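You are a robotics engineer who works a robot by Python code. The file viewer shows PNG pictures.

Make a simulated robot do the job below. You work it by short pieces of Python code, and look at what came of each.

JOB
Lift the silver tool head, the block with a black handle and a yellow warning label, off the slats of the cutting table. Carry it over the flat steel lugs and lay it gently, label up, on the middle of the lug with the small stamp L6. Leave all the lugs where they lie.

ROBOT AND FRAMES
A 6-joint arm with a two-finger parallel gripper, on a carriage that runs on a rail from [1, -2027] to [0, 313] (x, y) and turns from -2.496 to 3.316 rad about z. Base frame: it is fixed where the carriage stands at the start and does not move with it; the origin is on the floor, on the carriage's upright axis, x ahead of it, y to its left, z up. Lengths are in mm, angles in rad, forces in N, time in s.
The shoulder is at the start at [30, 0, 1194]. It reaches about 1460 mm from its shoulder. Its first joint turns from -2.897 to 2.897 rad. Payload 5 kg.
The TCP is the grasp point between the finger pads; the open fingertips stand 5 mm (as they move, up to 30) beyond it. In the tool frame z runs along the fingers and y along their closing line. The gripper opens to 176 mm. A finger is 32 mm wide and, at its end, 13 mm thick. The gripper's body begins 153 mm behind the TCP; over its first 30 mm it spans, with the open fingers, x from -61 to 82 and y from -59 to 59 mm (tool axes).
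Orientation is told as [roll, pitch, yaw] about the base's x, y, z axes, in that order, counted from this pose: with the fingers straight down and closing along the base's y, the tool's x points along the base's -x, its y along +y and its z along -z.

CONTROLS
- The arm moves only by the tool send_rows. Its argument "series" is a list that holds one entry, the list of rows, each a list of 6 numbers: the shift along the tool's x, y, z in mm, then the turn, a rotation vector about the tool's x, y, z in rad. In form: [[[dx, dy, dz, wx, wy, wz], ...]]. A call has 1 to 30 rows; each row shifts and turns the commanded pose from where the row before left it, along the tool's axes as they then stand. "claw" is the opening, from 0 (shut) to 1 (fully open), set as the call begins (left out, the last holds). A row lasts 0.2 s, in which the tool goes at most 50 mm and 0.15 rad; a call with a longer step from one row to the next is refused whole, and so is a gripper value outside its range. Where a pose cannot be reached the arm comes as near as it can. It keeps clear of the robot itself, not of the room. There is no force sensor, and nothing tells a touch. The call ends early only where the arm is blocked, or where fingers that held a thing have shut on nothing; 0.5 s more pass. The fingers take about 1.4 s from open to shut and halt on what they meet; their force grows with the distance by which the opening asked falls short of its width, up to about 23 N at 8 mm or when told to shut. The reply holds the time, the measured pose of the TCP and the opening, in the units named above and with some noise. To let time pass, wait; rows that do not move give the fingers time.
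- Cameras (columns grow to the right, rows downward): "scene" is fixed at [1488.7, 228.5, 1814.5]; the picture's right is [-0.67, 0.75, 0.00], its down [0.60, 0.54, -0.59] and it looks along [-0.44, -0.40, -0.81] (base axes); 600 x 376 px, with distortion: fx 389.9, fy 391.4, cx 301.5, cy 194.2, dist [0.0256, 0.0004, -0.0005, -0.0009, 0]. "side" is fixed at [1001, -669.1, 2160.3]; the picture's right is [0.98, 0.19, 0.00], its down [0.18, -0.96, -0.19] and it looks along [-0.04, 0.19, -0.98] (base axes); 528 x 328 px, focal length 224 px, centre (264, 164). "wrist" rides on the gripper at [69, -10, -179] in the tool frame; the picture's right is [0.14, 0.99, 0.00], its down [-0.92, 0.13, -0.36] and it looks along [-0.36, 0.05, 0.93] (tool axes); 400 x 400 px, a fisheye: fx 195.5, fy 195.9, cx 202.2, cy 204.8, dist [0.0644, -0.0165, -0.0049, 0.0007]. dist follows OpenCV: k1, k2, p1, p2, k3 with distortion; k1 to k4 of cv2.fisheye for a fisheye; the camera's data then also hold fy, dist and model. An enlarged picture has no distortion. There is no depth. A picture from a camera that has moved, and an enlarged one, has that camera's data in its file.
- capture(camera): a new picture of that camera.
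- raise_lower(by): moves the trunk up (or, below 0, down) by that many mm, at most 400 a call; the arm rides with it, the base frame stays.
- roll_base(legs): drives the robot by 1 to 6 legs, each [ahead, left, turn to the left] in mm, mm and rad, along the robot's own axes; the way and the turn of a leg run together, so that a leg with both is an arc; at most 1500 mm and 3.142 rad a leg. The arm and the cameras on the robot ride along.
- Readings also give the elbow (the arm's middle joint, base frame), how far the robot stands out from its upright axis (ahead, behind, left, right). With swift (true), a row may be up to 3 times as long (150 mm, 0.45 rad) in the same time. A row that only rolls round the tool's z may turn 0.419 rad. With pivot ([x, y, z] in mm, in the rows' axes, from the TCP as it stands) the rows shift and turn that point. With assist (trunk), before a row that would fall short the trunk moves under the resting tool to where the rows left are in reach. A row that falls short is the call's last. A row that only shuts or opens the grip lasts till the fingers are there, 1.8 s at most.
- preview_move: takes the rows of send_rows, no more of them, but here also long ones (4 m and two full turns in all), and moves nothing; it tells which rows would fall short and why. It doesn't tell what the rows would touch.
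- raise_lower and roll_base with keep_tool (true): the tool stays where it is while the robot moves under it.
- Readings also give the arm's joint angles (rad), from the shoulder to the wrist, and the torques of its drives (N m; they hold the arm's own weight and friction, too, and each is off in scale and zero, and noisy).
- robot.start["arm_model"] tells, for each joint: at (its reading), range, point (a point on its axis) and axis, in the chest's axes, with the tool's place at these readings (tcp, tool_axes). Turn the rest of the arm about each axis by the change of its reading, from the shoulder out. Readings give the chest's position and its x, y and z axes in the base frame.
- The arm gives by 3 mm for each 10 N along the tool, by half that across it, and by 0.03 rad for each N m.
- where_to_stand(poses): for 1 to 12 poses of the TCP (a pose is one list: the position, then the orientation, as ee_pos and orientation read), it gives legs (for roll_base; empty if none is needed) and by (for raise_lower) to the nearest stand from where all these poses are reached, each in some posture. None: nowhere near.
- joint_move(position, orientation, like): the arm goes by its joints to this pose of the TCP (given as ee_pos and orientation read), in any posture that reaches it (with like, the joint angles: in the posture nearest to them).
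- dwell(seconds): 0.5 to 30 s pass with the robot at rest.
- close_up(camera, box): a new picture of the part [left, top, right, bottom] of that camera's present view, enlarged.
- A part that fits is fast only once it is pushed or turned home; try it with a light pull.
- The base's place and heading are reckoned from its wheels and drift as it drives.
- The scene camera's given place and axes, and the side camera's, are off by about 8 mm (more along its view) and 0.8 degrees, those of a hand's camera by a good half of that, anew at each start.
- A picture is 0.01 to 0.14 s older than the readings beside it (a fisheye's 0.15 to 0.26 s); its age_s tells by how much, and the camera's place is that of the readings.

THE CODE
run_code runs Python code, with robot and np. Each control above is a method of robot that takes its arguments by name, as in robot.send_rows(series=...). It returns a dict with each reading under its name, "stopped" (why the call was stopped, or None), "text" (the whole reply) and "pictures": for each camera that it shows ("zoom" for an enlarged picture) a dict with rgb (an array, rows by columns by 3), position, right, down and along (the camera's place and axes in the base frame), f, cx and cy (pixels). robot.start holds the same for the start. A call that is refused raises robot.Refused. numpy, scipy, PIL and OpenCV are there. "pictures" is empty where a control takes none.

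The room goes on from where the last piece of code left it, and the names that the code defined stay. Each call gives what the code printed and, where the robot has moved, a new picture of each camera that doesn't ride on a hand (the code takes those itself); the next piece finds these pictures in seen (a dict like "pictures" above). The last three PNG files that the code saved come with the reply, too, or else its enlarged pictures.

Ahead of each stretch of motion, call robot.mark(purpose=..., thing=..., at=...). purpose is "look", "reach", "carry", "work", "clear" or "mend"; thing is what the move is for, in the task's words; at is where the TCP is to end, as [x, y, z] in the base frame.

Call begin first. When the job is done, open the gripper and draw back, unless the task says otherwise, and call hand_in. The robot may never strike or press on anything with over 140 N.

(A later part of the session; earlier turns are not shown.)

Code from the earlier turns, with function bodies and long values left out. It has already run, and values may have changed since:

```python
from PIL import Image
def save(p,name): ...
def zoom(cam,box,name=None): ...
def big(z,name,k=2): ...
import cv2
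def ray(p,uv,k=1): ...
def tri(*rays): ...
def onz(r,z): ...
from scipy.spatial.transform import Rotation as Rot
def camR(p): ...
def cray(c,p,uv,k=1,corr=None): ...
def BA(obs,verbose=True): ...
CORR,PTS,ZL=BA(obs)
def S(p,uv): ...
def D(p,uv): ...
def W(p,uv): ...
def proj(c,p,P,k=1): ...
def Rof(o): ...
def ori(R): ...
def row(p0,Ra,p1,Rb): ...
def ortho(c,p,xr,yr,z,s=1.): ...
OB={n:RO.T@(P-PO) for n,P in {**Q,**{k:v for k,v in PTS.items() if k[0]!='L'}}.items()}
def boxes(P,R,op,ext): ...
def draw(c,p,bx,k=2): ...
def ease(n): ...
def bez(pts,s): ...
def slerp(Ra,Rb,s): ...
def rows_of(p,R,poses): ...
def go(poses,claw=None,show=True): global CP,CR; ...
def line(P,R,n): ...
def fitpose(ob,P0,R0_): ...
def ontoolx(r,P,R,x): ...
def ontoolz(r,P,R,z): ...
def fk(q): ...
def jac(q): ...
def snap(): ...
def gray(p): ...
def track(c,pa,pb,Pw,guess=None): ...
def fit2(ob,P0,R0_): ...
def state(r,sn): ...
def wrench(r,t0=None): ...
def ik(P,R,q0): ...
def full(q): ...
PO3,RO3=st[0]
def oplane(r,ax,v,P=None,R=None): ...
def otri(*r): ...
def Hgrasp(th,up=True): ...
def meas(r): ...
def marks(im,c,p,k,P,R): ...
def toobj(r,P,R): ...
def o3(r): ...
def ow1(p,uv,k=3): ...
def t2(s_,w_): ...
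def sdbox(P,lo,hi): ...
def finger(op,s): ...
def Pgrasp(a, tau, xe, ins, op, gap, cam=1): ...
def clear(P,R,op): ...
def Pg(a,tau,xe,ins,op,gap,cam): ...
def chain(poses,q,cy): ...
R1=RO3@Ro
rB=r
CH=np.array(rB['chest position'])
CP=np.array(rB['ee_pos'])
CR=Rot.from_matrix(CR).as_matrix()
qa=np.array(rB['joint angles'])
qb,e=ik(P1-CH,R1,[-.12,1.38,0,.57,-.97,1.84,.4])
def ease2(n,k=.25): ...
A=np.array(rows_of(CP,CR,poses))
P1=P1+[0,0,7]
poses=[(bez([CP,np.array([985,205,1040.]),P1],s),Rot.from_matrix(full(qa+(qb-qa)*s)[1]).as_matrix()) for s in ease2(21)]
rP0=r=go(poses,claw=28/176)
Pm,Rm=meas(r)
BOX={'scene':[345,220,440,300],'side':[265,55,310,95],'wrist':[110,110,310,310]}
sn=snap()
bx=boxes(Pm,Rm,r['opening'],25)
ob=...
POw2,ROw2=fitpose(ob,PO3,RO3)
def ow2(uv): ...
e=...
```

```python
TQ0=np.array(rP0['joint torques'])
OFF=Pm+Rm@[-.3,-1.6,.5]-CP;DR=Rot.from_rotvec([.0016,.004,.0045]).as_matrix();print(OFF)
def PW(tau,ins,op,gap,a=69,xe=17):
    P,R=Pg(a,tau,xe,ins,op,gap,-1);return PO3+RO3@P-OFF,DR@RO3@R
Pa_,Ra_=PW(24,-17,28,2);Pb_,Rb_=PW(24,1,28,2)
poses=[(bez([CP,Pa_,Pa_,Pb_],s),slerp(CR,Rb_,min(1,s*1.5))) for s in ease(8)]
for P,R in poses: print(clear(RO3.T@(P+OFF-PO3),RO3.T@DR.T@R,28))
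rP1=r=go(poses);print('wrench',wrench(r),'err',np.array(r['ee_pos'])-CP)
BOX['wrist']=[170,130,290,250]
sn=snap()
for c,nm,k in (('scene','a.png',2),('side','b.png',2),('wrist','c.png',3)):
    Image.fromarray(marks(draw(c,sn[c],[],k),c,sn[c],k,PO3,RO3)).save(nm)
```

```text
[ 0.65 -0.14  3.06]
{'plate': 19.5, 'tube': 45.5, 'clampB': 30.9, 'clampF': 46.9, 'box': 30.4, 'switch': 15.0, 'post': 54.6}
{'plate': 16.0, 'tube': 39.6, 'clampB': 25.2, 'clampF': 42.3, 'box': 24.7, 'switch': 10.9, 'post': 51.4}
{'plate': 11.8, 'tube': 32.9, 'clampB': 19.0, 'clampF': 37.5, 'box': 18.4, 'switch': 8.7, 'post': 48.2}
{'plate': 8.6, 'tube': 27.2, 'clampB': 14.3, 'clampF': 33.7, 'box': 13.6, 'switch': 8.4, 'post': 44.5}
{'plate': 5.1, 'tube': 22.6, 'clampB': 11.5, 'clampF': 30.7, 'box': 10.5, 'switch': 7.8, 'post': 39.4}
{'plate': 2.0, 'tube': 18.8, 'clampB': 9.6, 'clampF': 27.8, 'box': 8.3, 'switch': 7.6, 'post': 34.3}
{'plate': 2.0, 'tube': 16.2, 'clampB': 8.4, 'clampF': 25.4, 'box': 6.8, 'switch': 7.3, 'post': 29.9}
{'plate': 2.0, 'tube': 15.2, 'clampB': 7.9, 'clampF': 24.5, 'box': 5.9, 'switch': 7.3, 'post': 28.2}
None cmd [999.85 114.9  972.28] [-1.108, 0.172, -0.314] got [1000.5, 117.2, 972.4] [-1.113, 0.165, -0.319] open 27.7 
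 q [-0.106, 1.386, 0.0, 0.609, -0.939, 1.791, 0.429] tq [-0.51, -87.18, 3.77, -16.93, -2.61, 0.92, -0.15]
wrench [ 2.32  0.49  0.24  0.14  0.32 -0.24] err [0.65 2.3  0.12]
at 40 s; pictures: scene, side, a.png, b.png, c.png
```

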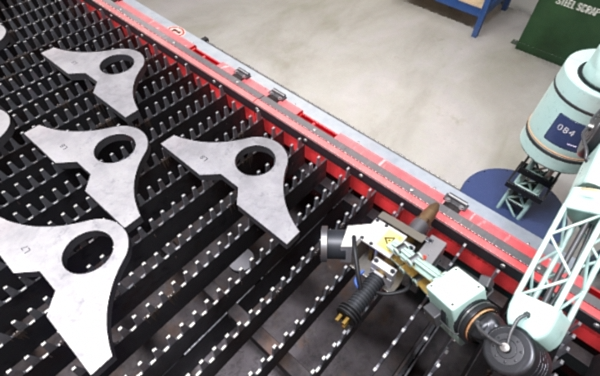

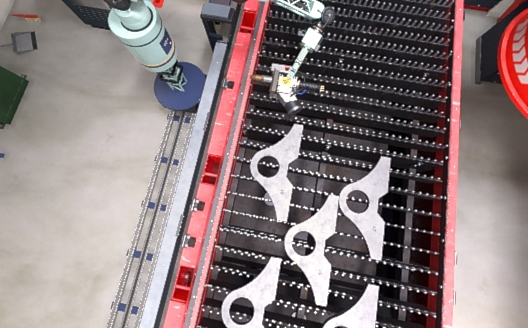

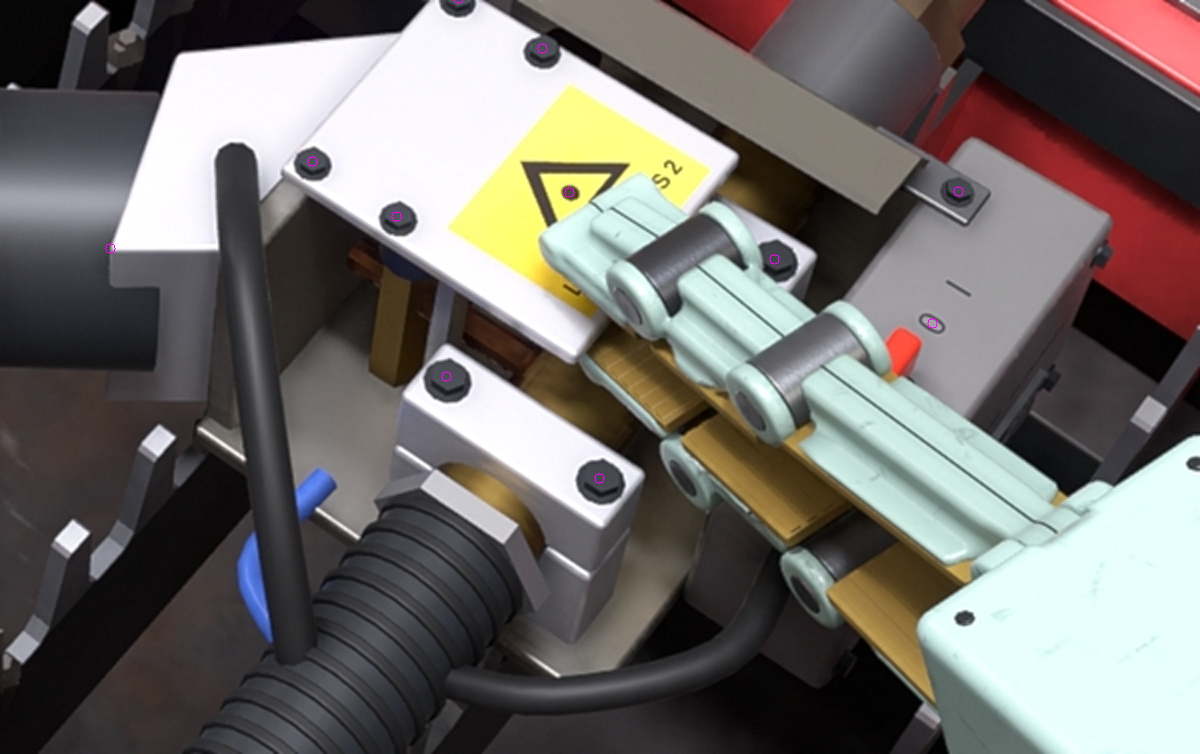

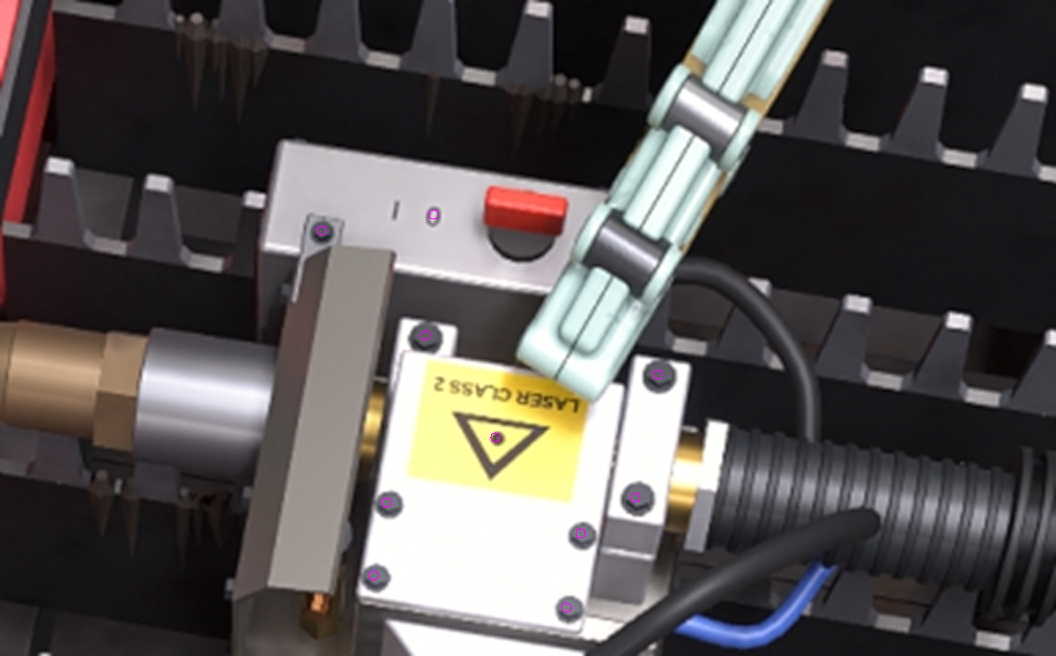

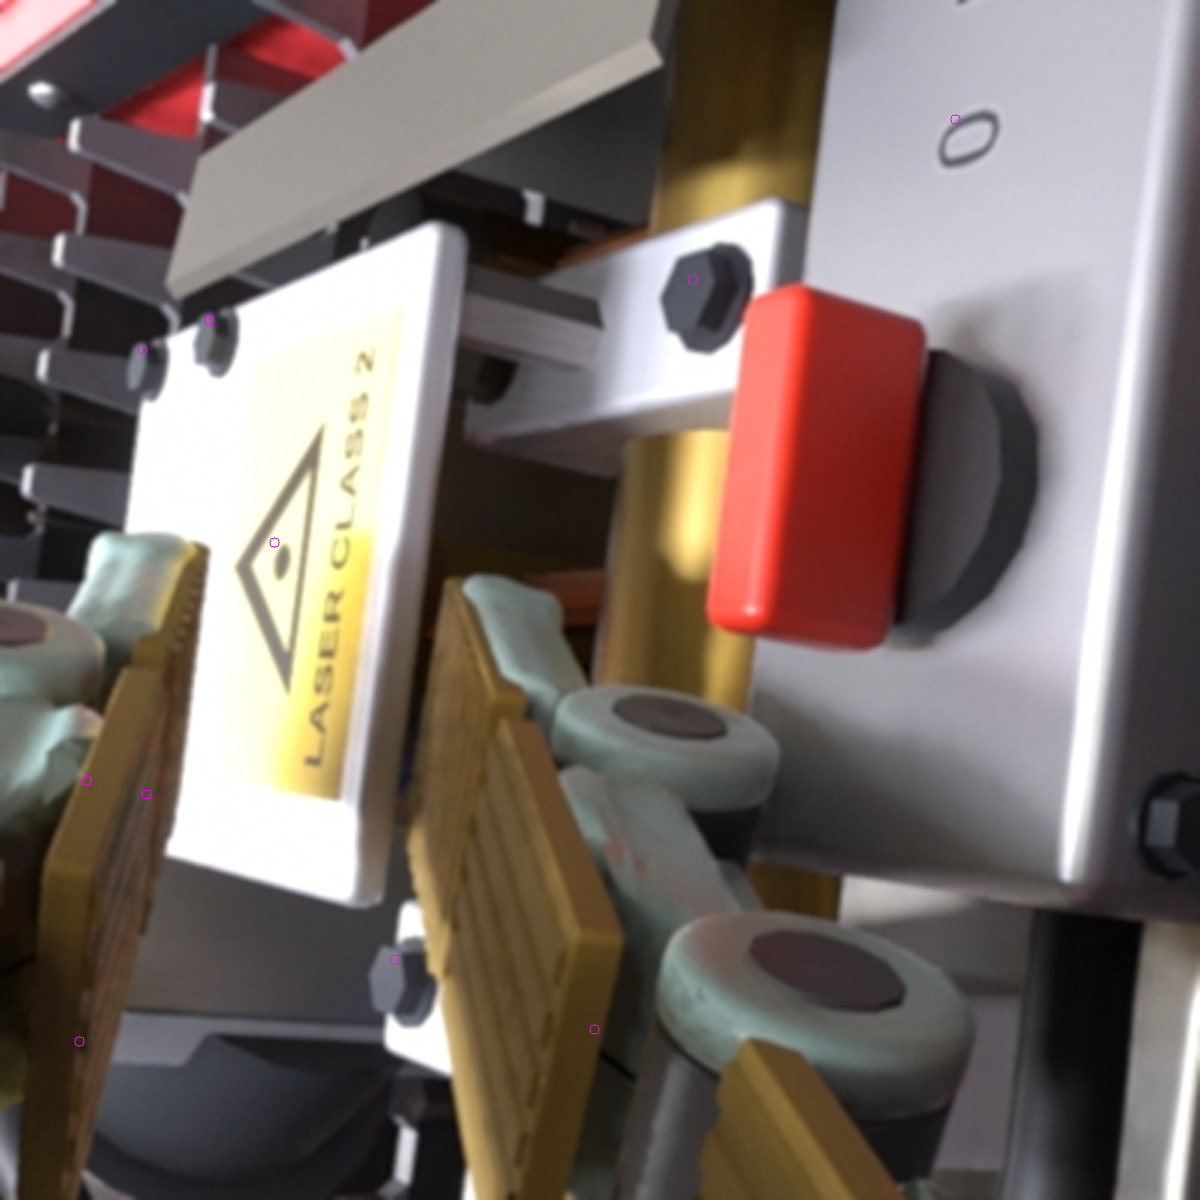

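```python
TQ0=(np.array(rP0['joint torques'])+rP1['joint torques'])/2
OFF=OFF+[0,.6,-.9]
rP2=r=go(line(*PW(24,13,28,2),3));w=wrench(r);print('wrench',w,'err',np.array(r['ee_pos'])-CP)
if np.linalg.norm(w[1:3])<7 and np.linalg.norm(np.array(r['ee_pos'])-CP)<4.5:
    rP3=r=go(line(*PW(23,34,28,1.5),4));w=wrench(r);print('wrench',w,'err',np.array(r['ee_pos'])-CP)
sn=snap()
for c,nm,k in (('scene','a.png',2),('side','b.png',2),('wrist','c.png',3)):
    Image.fromarray(marks(draw(c,sn[c],[],k),c,sn[c],k,PO3,RO3)).save(nm)
```

```text
None cmd [995.64 104.37 967.9 ] [-1.108, 0.172, -0.314] got [996.6, 105.3, 969.1] [-1.116, 0.165, -0.322] open 27.7 
 q [-0.098, 1.374, 0.0, 0.648, -0.941, 1.77, 0.447] tq [0.03, -88.26, 4.03, -16.38, -2.84, 1.25, -0.27]
wrench [ 7.03  1.27 -1.62 -0.25  0.91 -1.58] err [0.96 0.93 1.2 ]
None cmd [988.27  86.9  959.33] [-1.125, 0.166, -0.317] got [990.1, 86.0, 960.5] [-1.124, 0.164, -0.317] open 28.1 
 q [-0.084, 1.36, 0.0, 0.71, -0.951, 1.733, 0.478] tq [-1.11, -89.51, 3.58, -15.19, -3.58, 0.95, -0.24]
wrench [18.12  1.63 -3.73 -0.38  2.86 -5.26] err [ 1.83 -0.9   1.17]
at 42 s; pictures: scene, side, a.png, b.png, c.png
```

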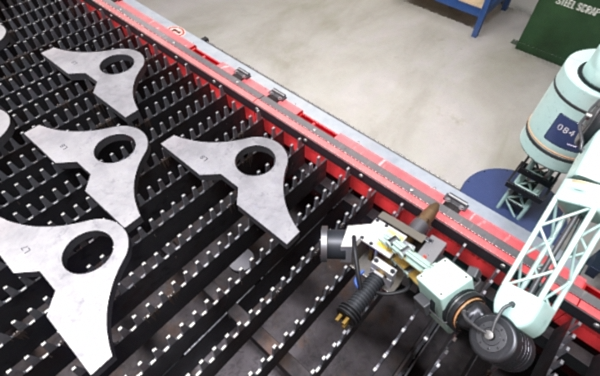

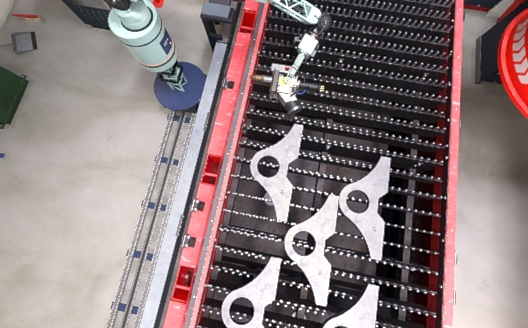

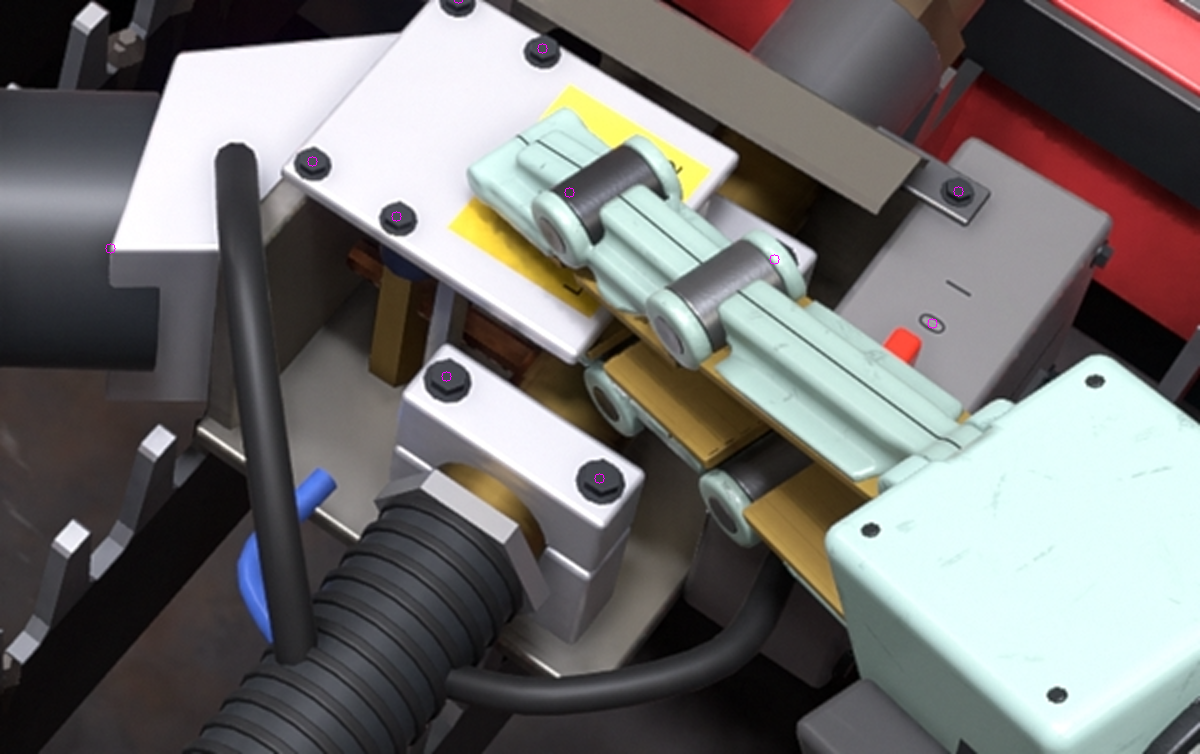

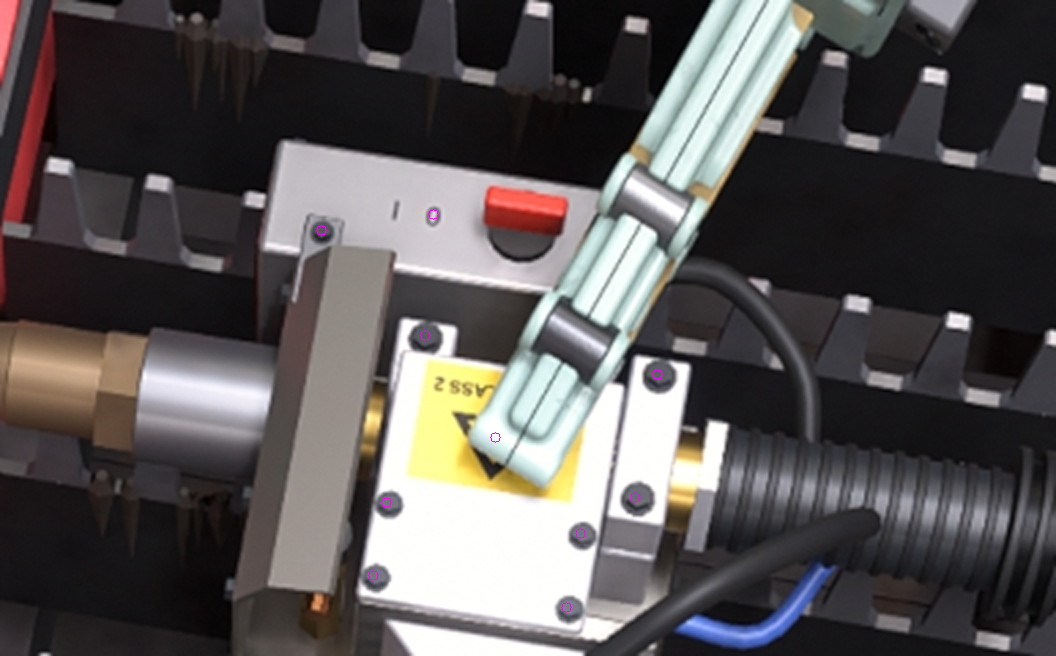

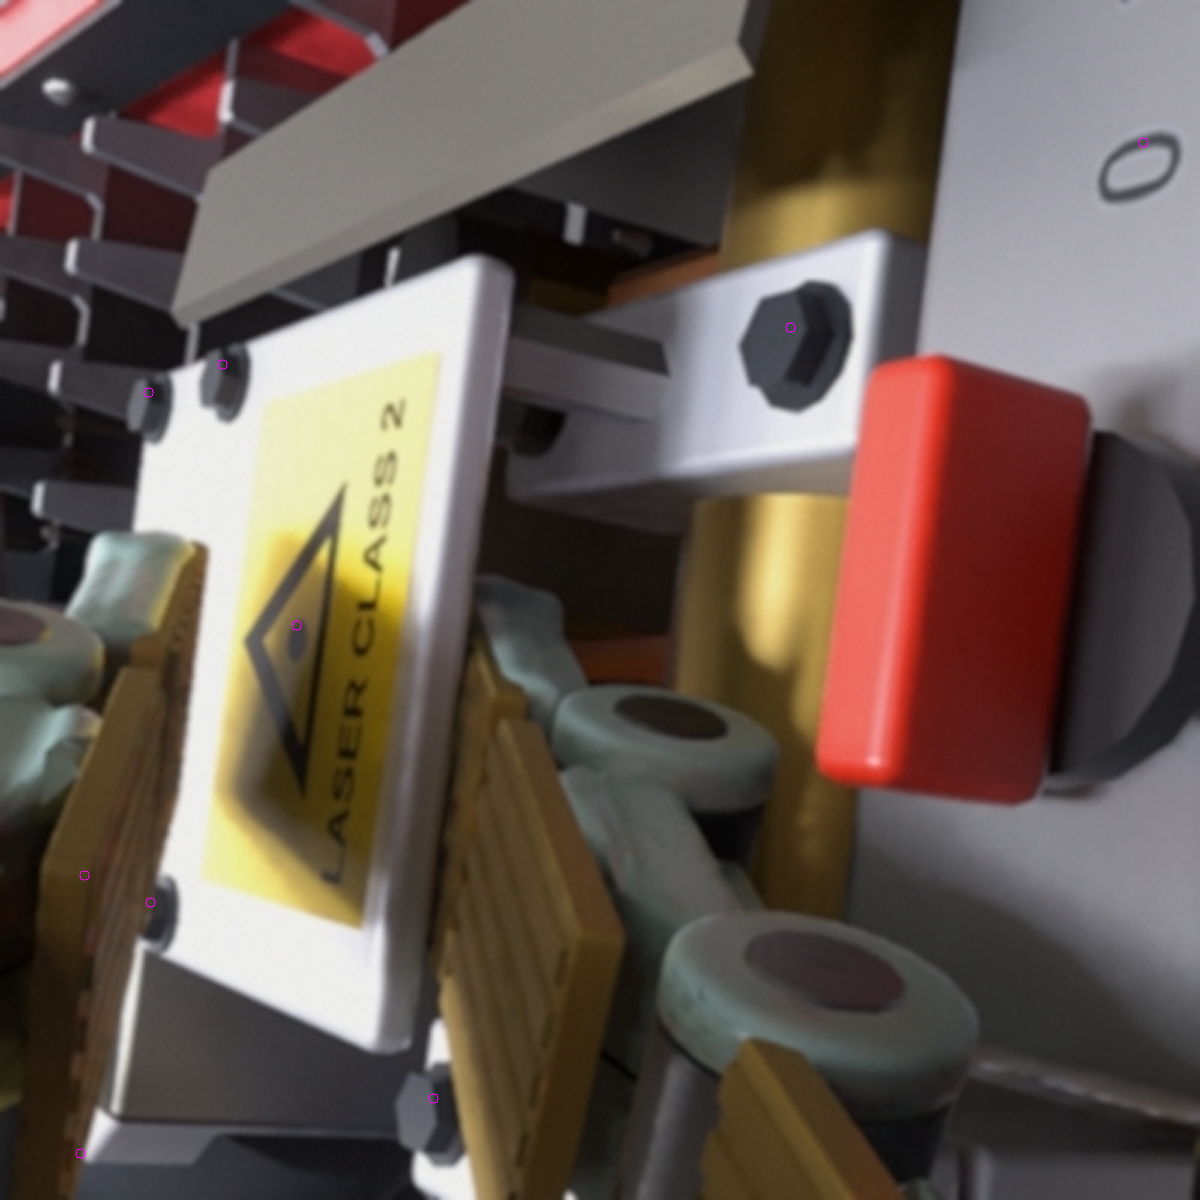

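```python
TQ0=(np.array(rP2['joint torques'])+rP3['joint torques'])/2
rC=r=go(line(*PW(14,35,14,.5),5),claw=0)
def force3(r):
    J=jac(r['joint angles']);dt=np.array(r['joint torques'])-TQ0
    return np.linalg.lstsq(J[:,:3],-dt,rcond=None)[0]
print(force3(r))
BOX={'scene':[310,190,455,335],'side':[248,52,330,118],'wrist':[170,90,310,250]}
VIS={'scene':['A','B','C','D','cb+','cb-','sw','wedge f','wedge b','pin+','pin-'],'side':['A','B','C','D','cb+','cb-','cf+','0','pin+','sw','wedge f'],'wrist':['A','B','cf+','sw','0','top f+','top b+','shield b+']}
PO2,RO2=PO3,RO3
REF=snap()
robot.mark(purpose='carry',thing='silver tool head',at=[1265.,-800.,990.])
rU1=r=go(line(CP+[0,0,24],CR,6));sn=snap();st=state(r,sn)
big(sn['scene'],'a.png');big(REF['wrist'],'b.png');big(sn['wrist'],'c.png')
```

```text
None cmd [987.34  87.77 954.75] [-1.275, 0.114, -0.337] got [989.3, 89.2, 955.9] [-1.23, 0.114, -0.338] open 16.1 
 q [-0.099, 1.405, 0.0, 0.681, -1.035, 1.785, 0.534] tq [1.05, -91.46, 4.57, -16.73, -4.72, 2.02, -0.67]
[ 0.24  1.69 -3.12]
None cmd [987.34  87.77 978.75] [-1.275, 0.114, -0.337] got [988.4, 85.5, 971.4] [-1.25, 0.112, -0.336] open 16.1 
 q [-0.098, 1.384, 0.0, 0.703, -1.051, 1.792, 0.534] tq [-2.65, -119.47, 5.03, -26.73, -10.91, 9.37, -0.71]
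  ('scene', 'side') moved [-0.87 -2.77 17.65] rot [-0.35  0.65  0.02] tcp in obj [14.39 16.81 -5.07] res 0.35
  ('wrist',) moved [ 1.41 -1.74 16.83] rot [-0.76  0.18  0.6 ] tcp in obj [12.23 15.75 -4.19] res 0.27
  force [  1.84  -2.64 -33.9 ] dt [-2.11, -30.58, 1.23, -10.94, -7.7, 8.27, -0.45]
at 45 s; pictures: scene, side, a.png, b.png, c.png
```

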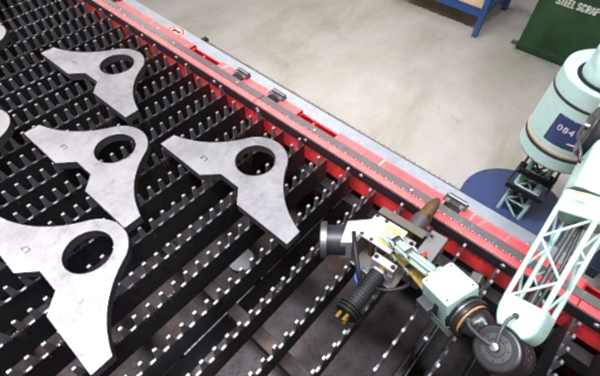

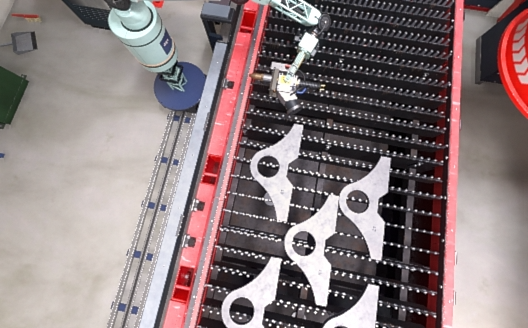

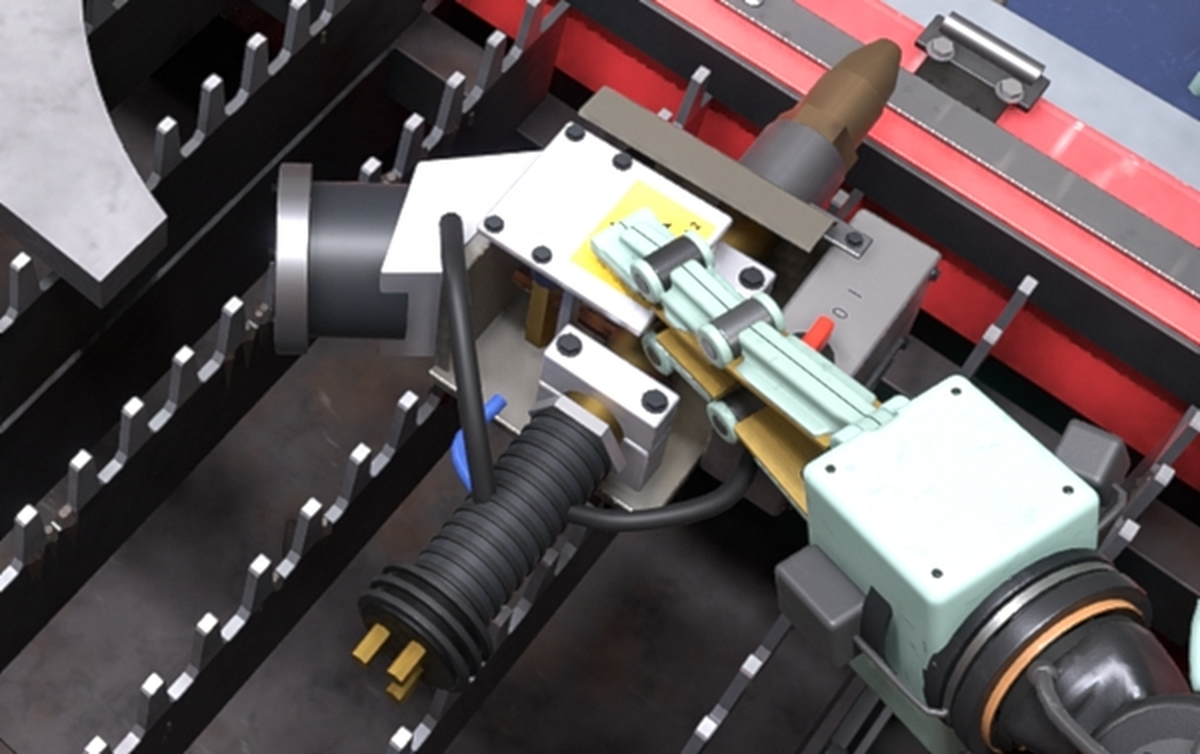

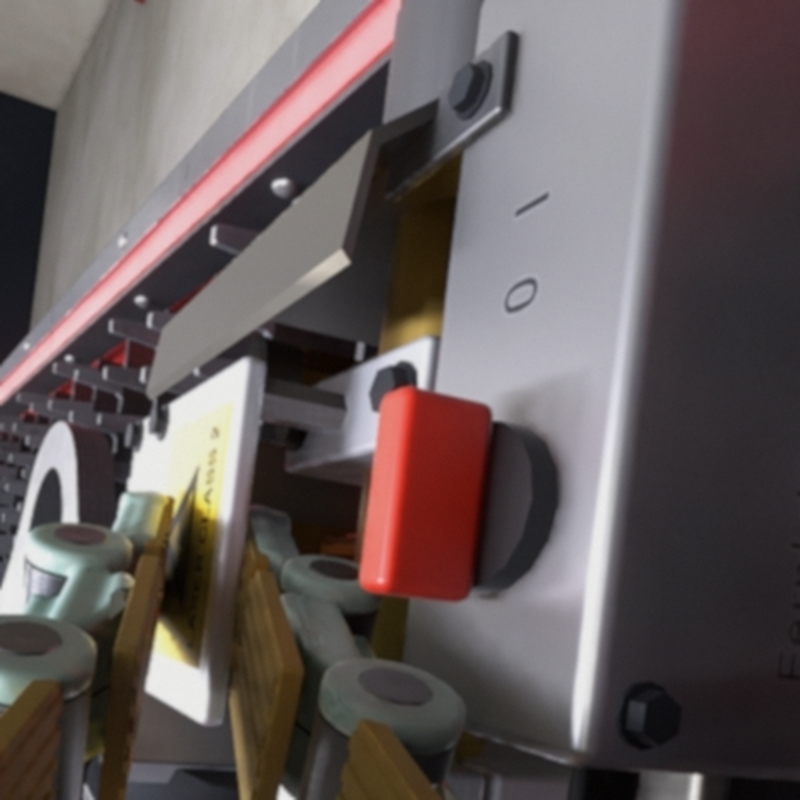

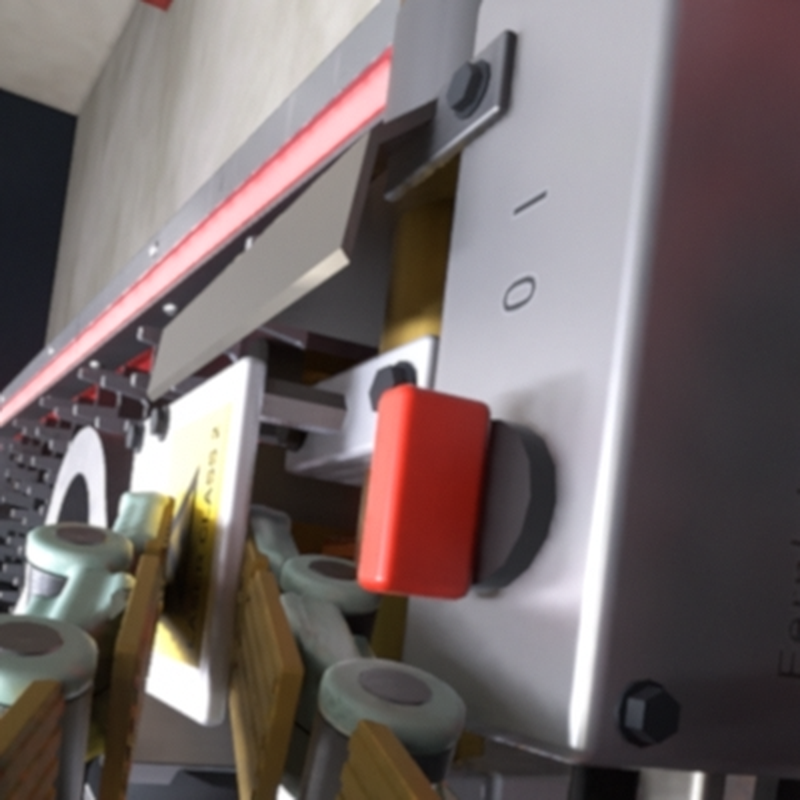

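```python
POn,ROn=st[0];Wref=sn['wrist']
def setrel(P,R):
    global relP,relR
    relP=R.T@(CP-P);relR=R.T@CR
def cmd_for(P,R): return P+R@relP,R@relR
setrel(POn,ROn)
COMo=np.array([3,-8,0.])
ROp=Rot.from_euler('z',86,degrees=True).as_matrix()
DOTp=np.array([1303,-811,ZL+106.3])-ROp@COMo
PPc,RPc=cmd_for(DOTp,ROp);print(PPc)
robot.mark(purpose='carry',thing='silver tool head',at=[float(v) for v in PPc-[0,0,7]])
Pend=DOTp+[0,850,62]
poses=[]
for s in ease2(24,.35):
    u=s*s*(2-s)
    poses.append(cmd_for(bez([POn,POn+[0,0,95],POn+[130,-10,85],Pend],s),slerp(ROn,ROp,u)))
A=np.array(rows_of(CP,CR,poses));print(np.linalg.norm(A[:,:3],axis=1).max(),np.linalg.norm(A[:,3:],axis=1).max())
c=chain(poses+[cmd_for(DOTp+[0,850,-10],ROp)],r['joint angles'],CH[1]);print(c[::4])
pv=robot.preview_move(series=[A.tolist()])['text'];print(pv)
if 'every row' in pv and np.abs(c[:,4]).max()<2.8:
    rU2=r=go(poses)
    Wn=zoom('wrist',BOX['wrist']);Image.fromarray(np.hstack([Wref['rgb'],Wn['rgb']])).resize((1600,800),Image.LANCZOS).save('a.png')
```

```text
[1276.23 -798.83  991.42]
24.1472014879751 0.11096633199024666
[[-0.1   1.39  0.    0.7  -1.07  1.81  0.53  0.  ]
 [-0.11  1.33  0.    0.76 -1.09  1.78  0.53  0.  ]
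 [-0.13  1.21  0.    0.99 -1.21  1.57  0.56  0.  ]
 [-0.12  1.1   0.    1.26 -1.5   1.25  0.66  0.  ]
 [-0.03  1.05  0.    1.41 -1.99  0.93  0.84  0.  ]
 [ 0.07  1.09  0.    1.33 -2.44  0.71  1.03  0.  ]
 [ 0.09  1.19  0.    1.25 -2.6   0.7   1.14  0.  ]]
every row is in reach
None cmd [1276.23   51.17 1053.42] [-1.332, 0.083, 1.15] got [1278.9, 50.3, 1042.1] [-1.293, 0.11, 1.149] open 15.4 
 q [0.087, 1.114, 0.0, 1.258, -2.494, 0.607, 1.005] tq [-1.41, -137.45, 4.04, -43.52, -4.83, 14.07, 0.52]
at 50 s; pictures: scene, side, a.png
```

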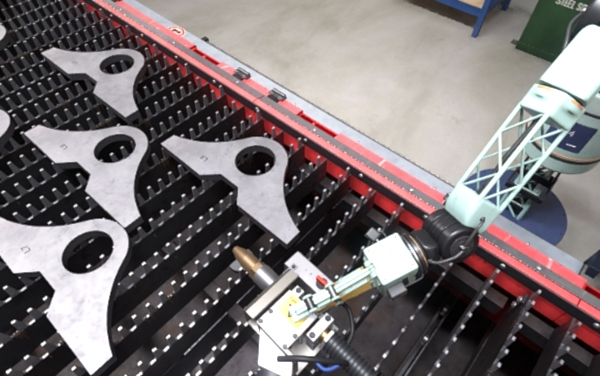

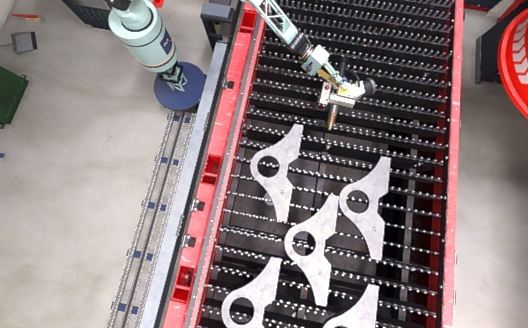

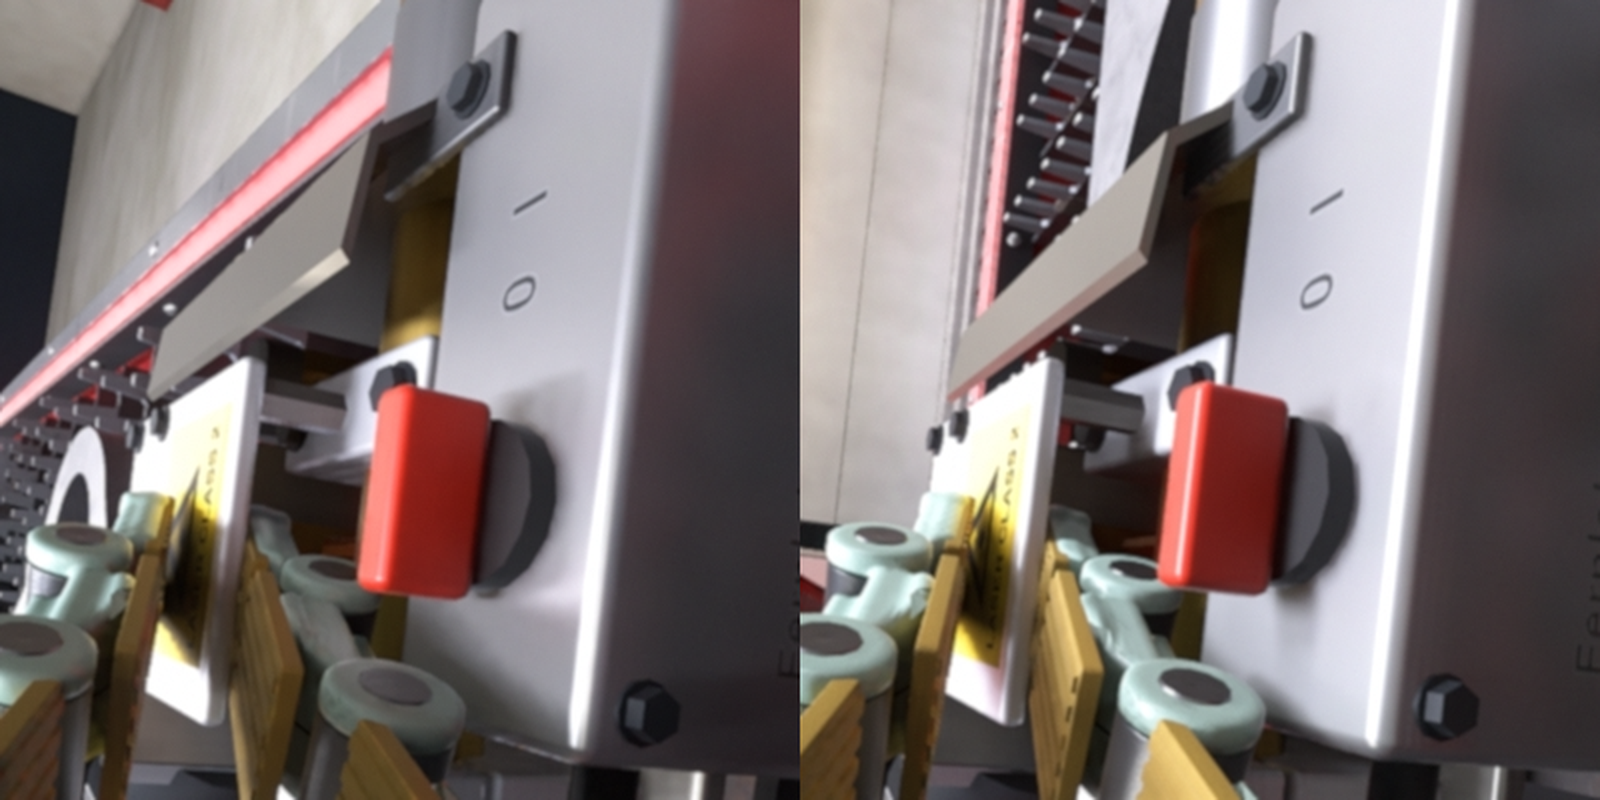

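```python
Pu,Ru=meas(rU1);oP=Ru.T@(POn-Pu);oR=Ru.T@ROn
rR=r=robot.roll_base(legs=[[0,-852,0]]);print(r['text'])
CP=CP+np.array(r['chest position'])-rU2['chest position'];CH=np.array(r['chest position'])
Pm,Rm=meas(r);POn,ROn=Pm+Rm@oP,Rm@oR;print(POn,np.degrees(Rot.from_matrix(ROn).as_euler('xyz')),DOTp)
BOX={'scene':[10,90,170,230],'side':[272,195,362,305],'wrist':[170,90,310,250]}
sn=snap();Dz=zoom('side',[290,225,350,275])
Image.fromarray(marks(draw('scene',sn['scene'],[],2),'scene',sn['scene'],2,POn,ROn)).save('a.png')
Image.fromarray(marks(draw('side',Dz,[],2),'side',Dz,2,POn,ROn)).save('b.png')
Wz=zoom('wrist',[170,40,400,330]);big(Wz,'c.png',3)
```

```text
time_s: 55.8
ee_pos: [1277.1, -815.0, 1043.9]
orientation: [-1.309, 0.085, 1.143]
opening: 15.2
joint angles: [0.091, 1.112, 0.0, 1.265, -2.545, 0.621, 1.068]
joint torques: [-1.48, -131.99, 4.2, -40.44, -6.13, 14.68, 1.4]
elbow: [627.9, -636.1, 1442.0]
trunk travel left (down, up): [-161.0, 189.0]
robot x, y, heading: [1.8, -572.3, -0.016]
stands out: [1316.0, 247.0, 1118.0, 1686.0]
chest position: [2.2, -574.8, 1194.9]
chest axes: [[0.9999, -0.0143, -0.002], [0.0143, 0.9999, 0.0004], [0.002, -0.0004, 1.0]]
[1292.74 -830.64 1049.02] [ 0.01  0.23 85.54] [1294.81 -813.43  989.3 ]
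at 56 s; pictures: scene, side, a.png, b.png, c.png
```

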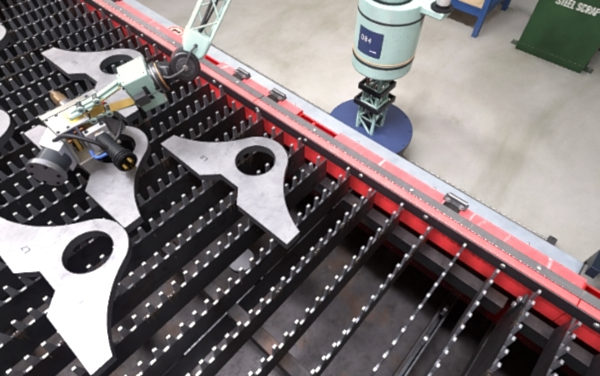

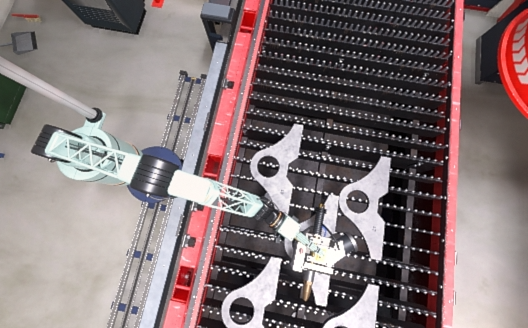

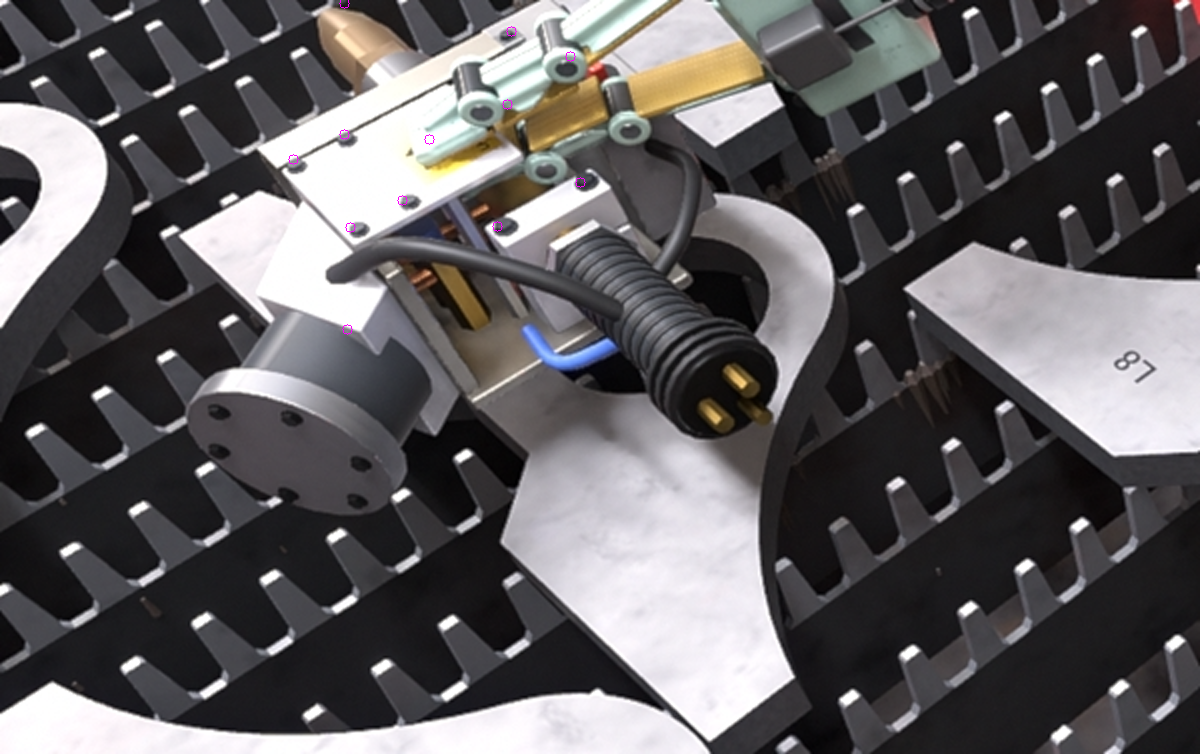

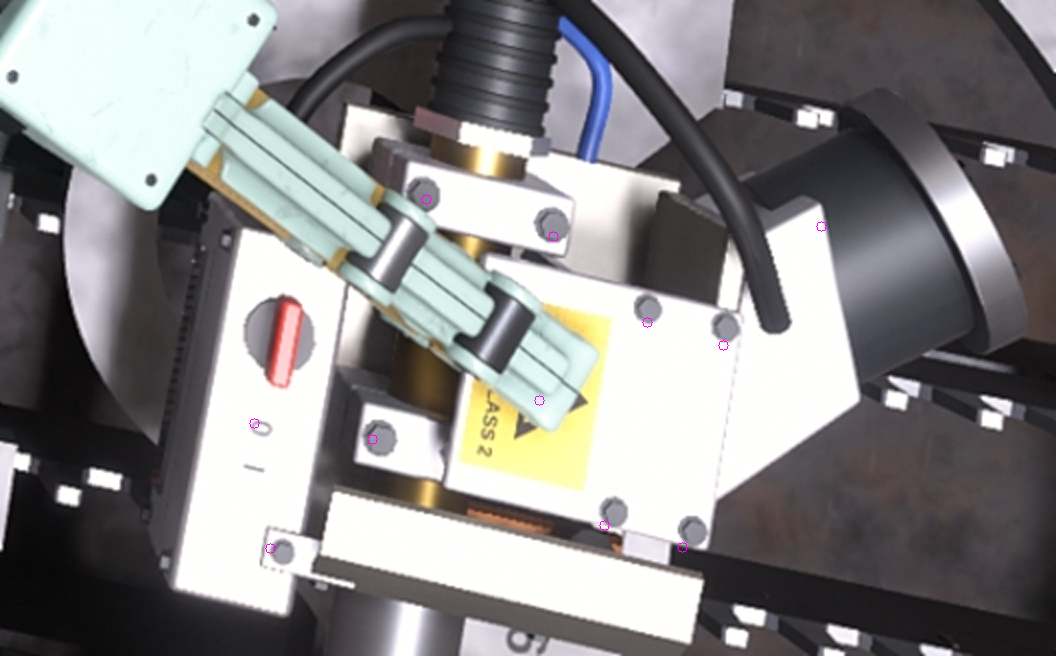

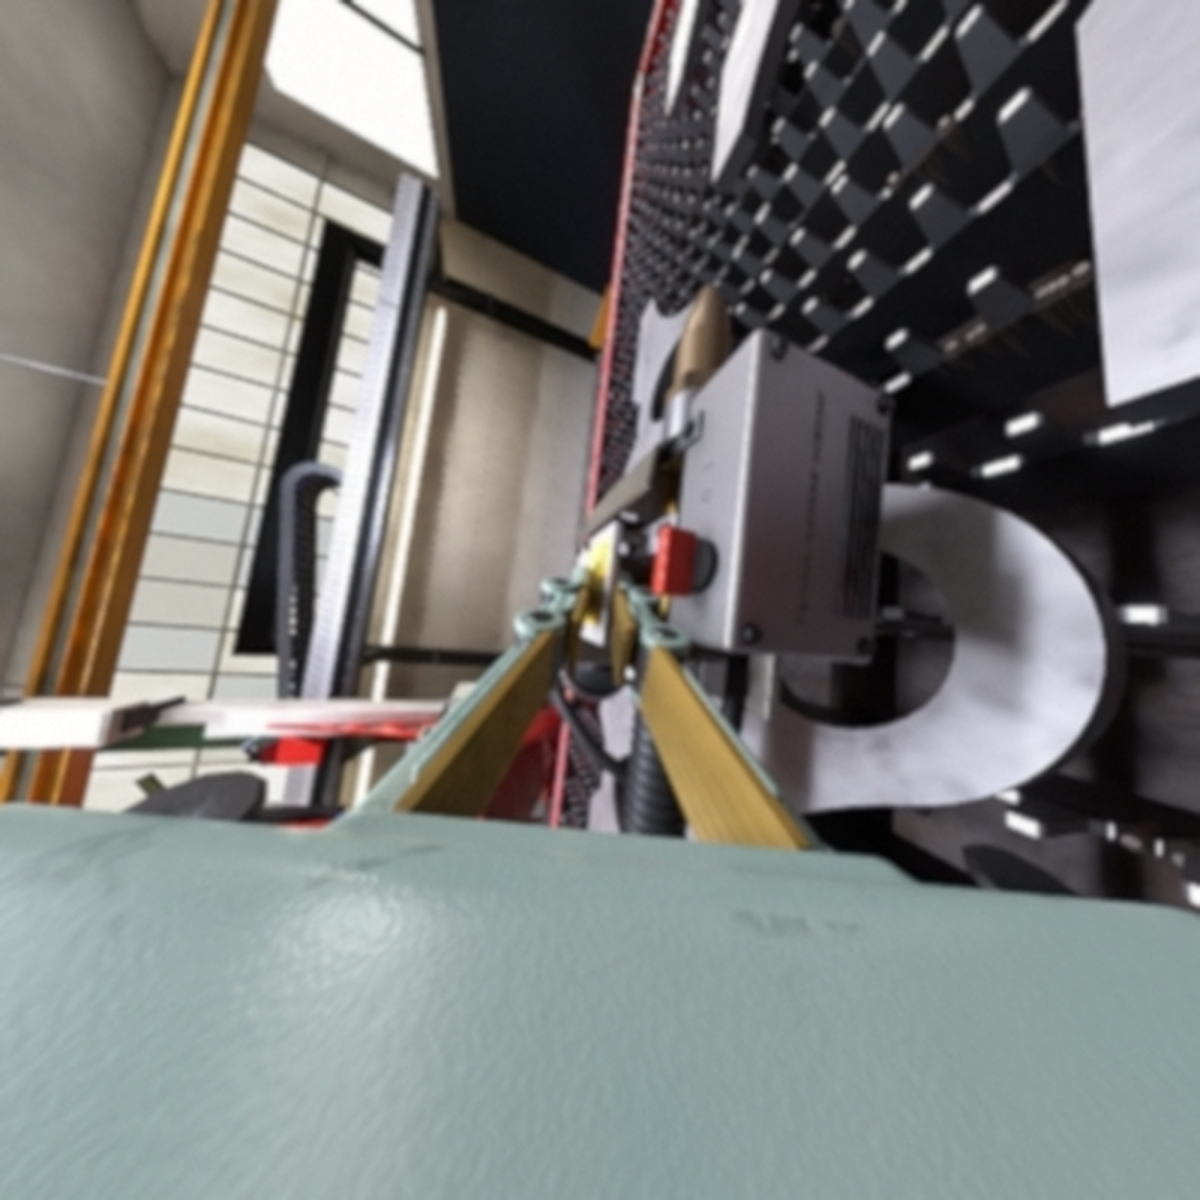

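```python
ob=[('scene',sn['scene'],2,n,uv) for n,uv in {'A':(296,163),'B':(346,138),'C':(359,228),'D':(409,200),'cb+':(587,179),'cb-':(505,224),'sw':(507,33),'wedge b':(361,333),'wedge f':(257,291),'pin+':(751,388),'pin-':(723,423)}.items()]
ob+=[('side',Dz,2,n,uv) for n,uv in {'A':(693,532),'B':(615,513),'C':(727,328),'D':(648,310),'cb+':(425,194),'cb-':(554,226),'cf+':(381,440),'0':(261,429),'sw':(283,552),'wedge f':(860,399),'wedge b':(821,204)}.items()]
POc,ROc=fitpose(ob,POn,ROn)
Image.fromarray(np.hstack([Wref['rgb'],sn['wrist']['rgb']])).resize((1600,800),Image.LANCZOS).save('a.png')
print('tcp in obj',ROc.T@(Pm-POc))
```

```text
pose [1292.82 -826.16 1051.06] [-0.92  1.71 88.01] res [1.2 1.3 0.9 1.2 1.9 1.9 1.6 0.6 1.7 3.9 6.  0.3 0.4 1.4 1.4 1.  1.1 1.1
 1.1 0.5 0.9 1.2]
tcp in obj [10.82 16.21 -6.58]
at 56 s; pictures: a.png
```

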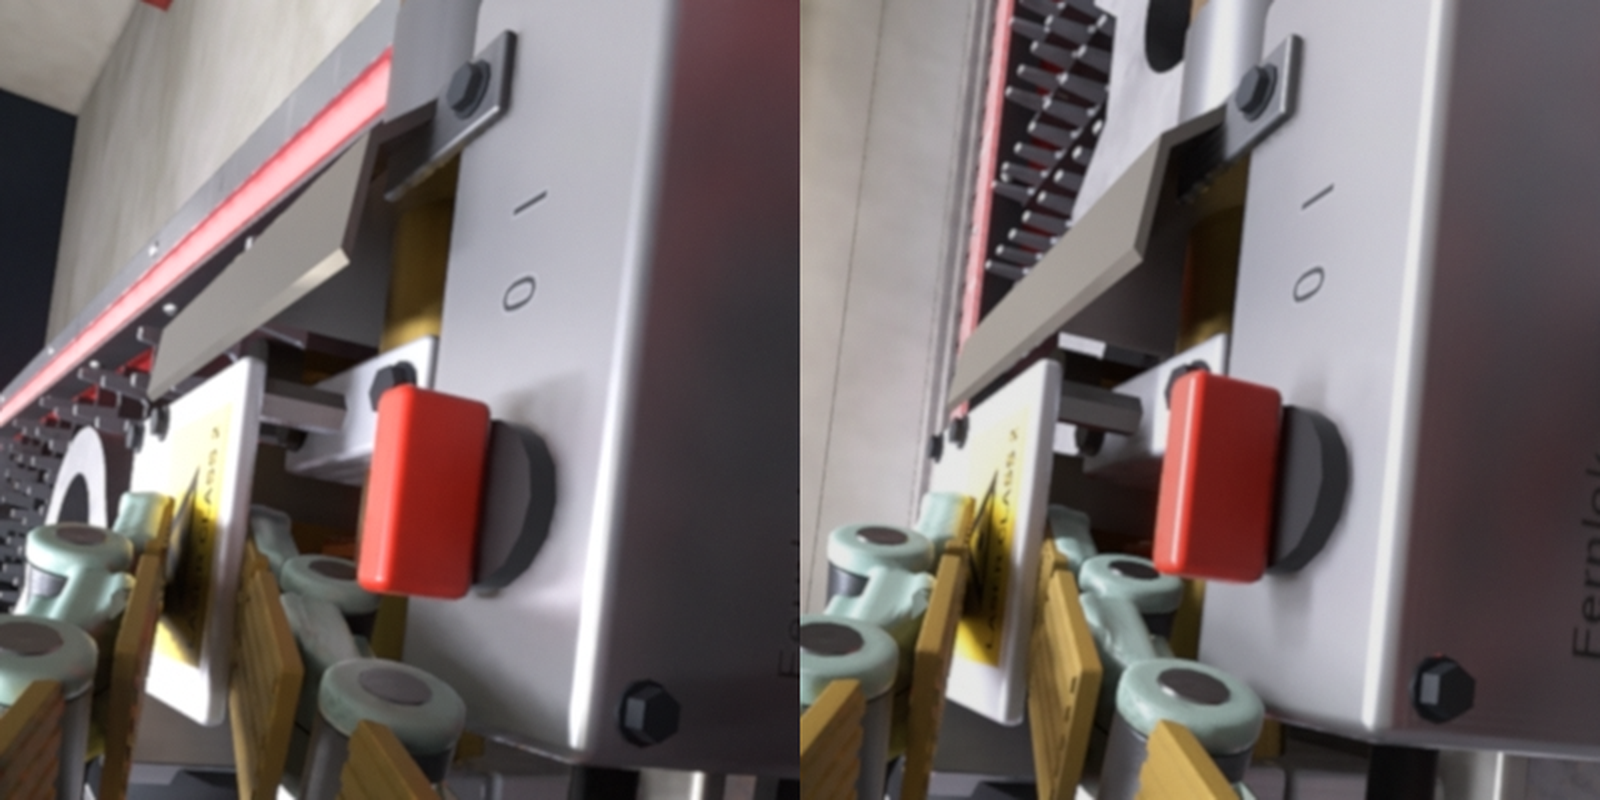

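```python
sn2=snap();Dz2=zoom('side',[290,225,350,275])
ob2=[]
for c,p,k,n,uv in ob:
    if n.startswith('pin'): continue
    pb=sn2['scene'] if c=='scene' else Dz2
    a=np.array([[[(uv[0]+.5)/2-.5,(uv[1]+.5)/2-.5]]],np.float32)
    b,_,_=cv2.calcOpticalFlowPyrLK(gray(p),gray(pb),a,None,winSize=(21,21),maxLevel=2)
    print(c,n,(b-a).ravel(),end='; ');ob2.append((c,pb,1,n,b.ravel()))
print()
POc,ROc=fitpose(ob2,POn,ROn)
wf={'A':(136,448),'B':(157,432),'sw':(451,92),'0':(509,285),'top f+':(250,362),'top b+':(209,722),'shield b+':(335,250),'box b+':(566,724)}
POw3,ROw3=fitpose([('wrist',sn['wrist'],2,n,uv) for n,uv in wf.items()],POn,ROn)
print('tcp in obj by wrist',ROw3.T@(Pm-POw3),'tool z',ROw3.T@Rm[:,2],'tool x',ROw3.T@Rm[:,0])
Sz=zoom('scene',[25,95,140,190]);im=marks(draw('scene',Sz,[],2),'scene',Sz,2,POc,ROc);Image.fromarray(im).save('a.png')
big(sn2['wrist'],'b.png')
```

```text
scene A [ 0.01 -0.  ]; scene B [-0.  0.]; scene C [0. 0.]; scene D [ 0. -0.]; scene cb+ [ 0. -0.]; scene cb- [-0. -0.]; scene sw [ 0. -0.]; scene wedge b [-0. -0.]; scene wedge f [-0.01 -0.01]; side A [0. 0.]; side B [ 0. -0.]; side C [-0.01 -0.  ]; side D [ 0. -0.]; side cb+ [-0. -0.]; side cb- [0. 0.]; side cf+ [-0.  0.]; side 0 [-0.01 -0.  ]; side sw [-0.  0.]; side wedge f [-0.01  0.01]; side wedge b [-0.  0.]; 
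pose [1292.89 -826.62 1051.19] [-0.43  0.17 88.26] res [1.1 0.9 0.7 0.6 1.3 1.1 1.1 1.5 1.5 0.4 0.4 1.2 1.  0.9 1.  1.2 0.8 0.5
 0.7 1.2]
pose [1295.4  -828.54 1046.2 ] [ 0.14 -0.07 88.49] res [0.1 0.7 0.4 1.2 0.2 0.9 0.8 1.3]
tcp in obj by wrist [13.04 18.65 -2.36] tool z [-0.4  -0.88 -0.26] tool x [-0.92  0.39  0.09]
at 56 s; pictures: a.png, b.png
```

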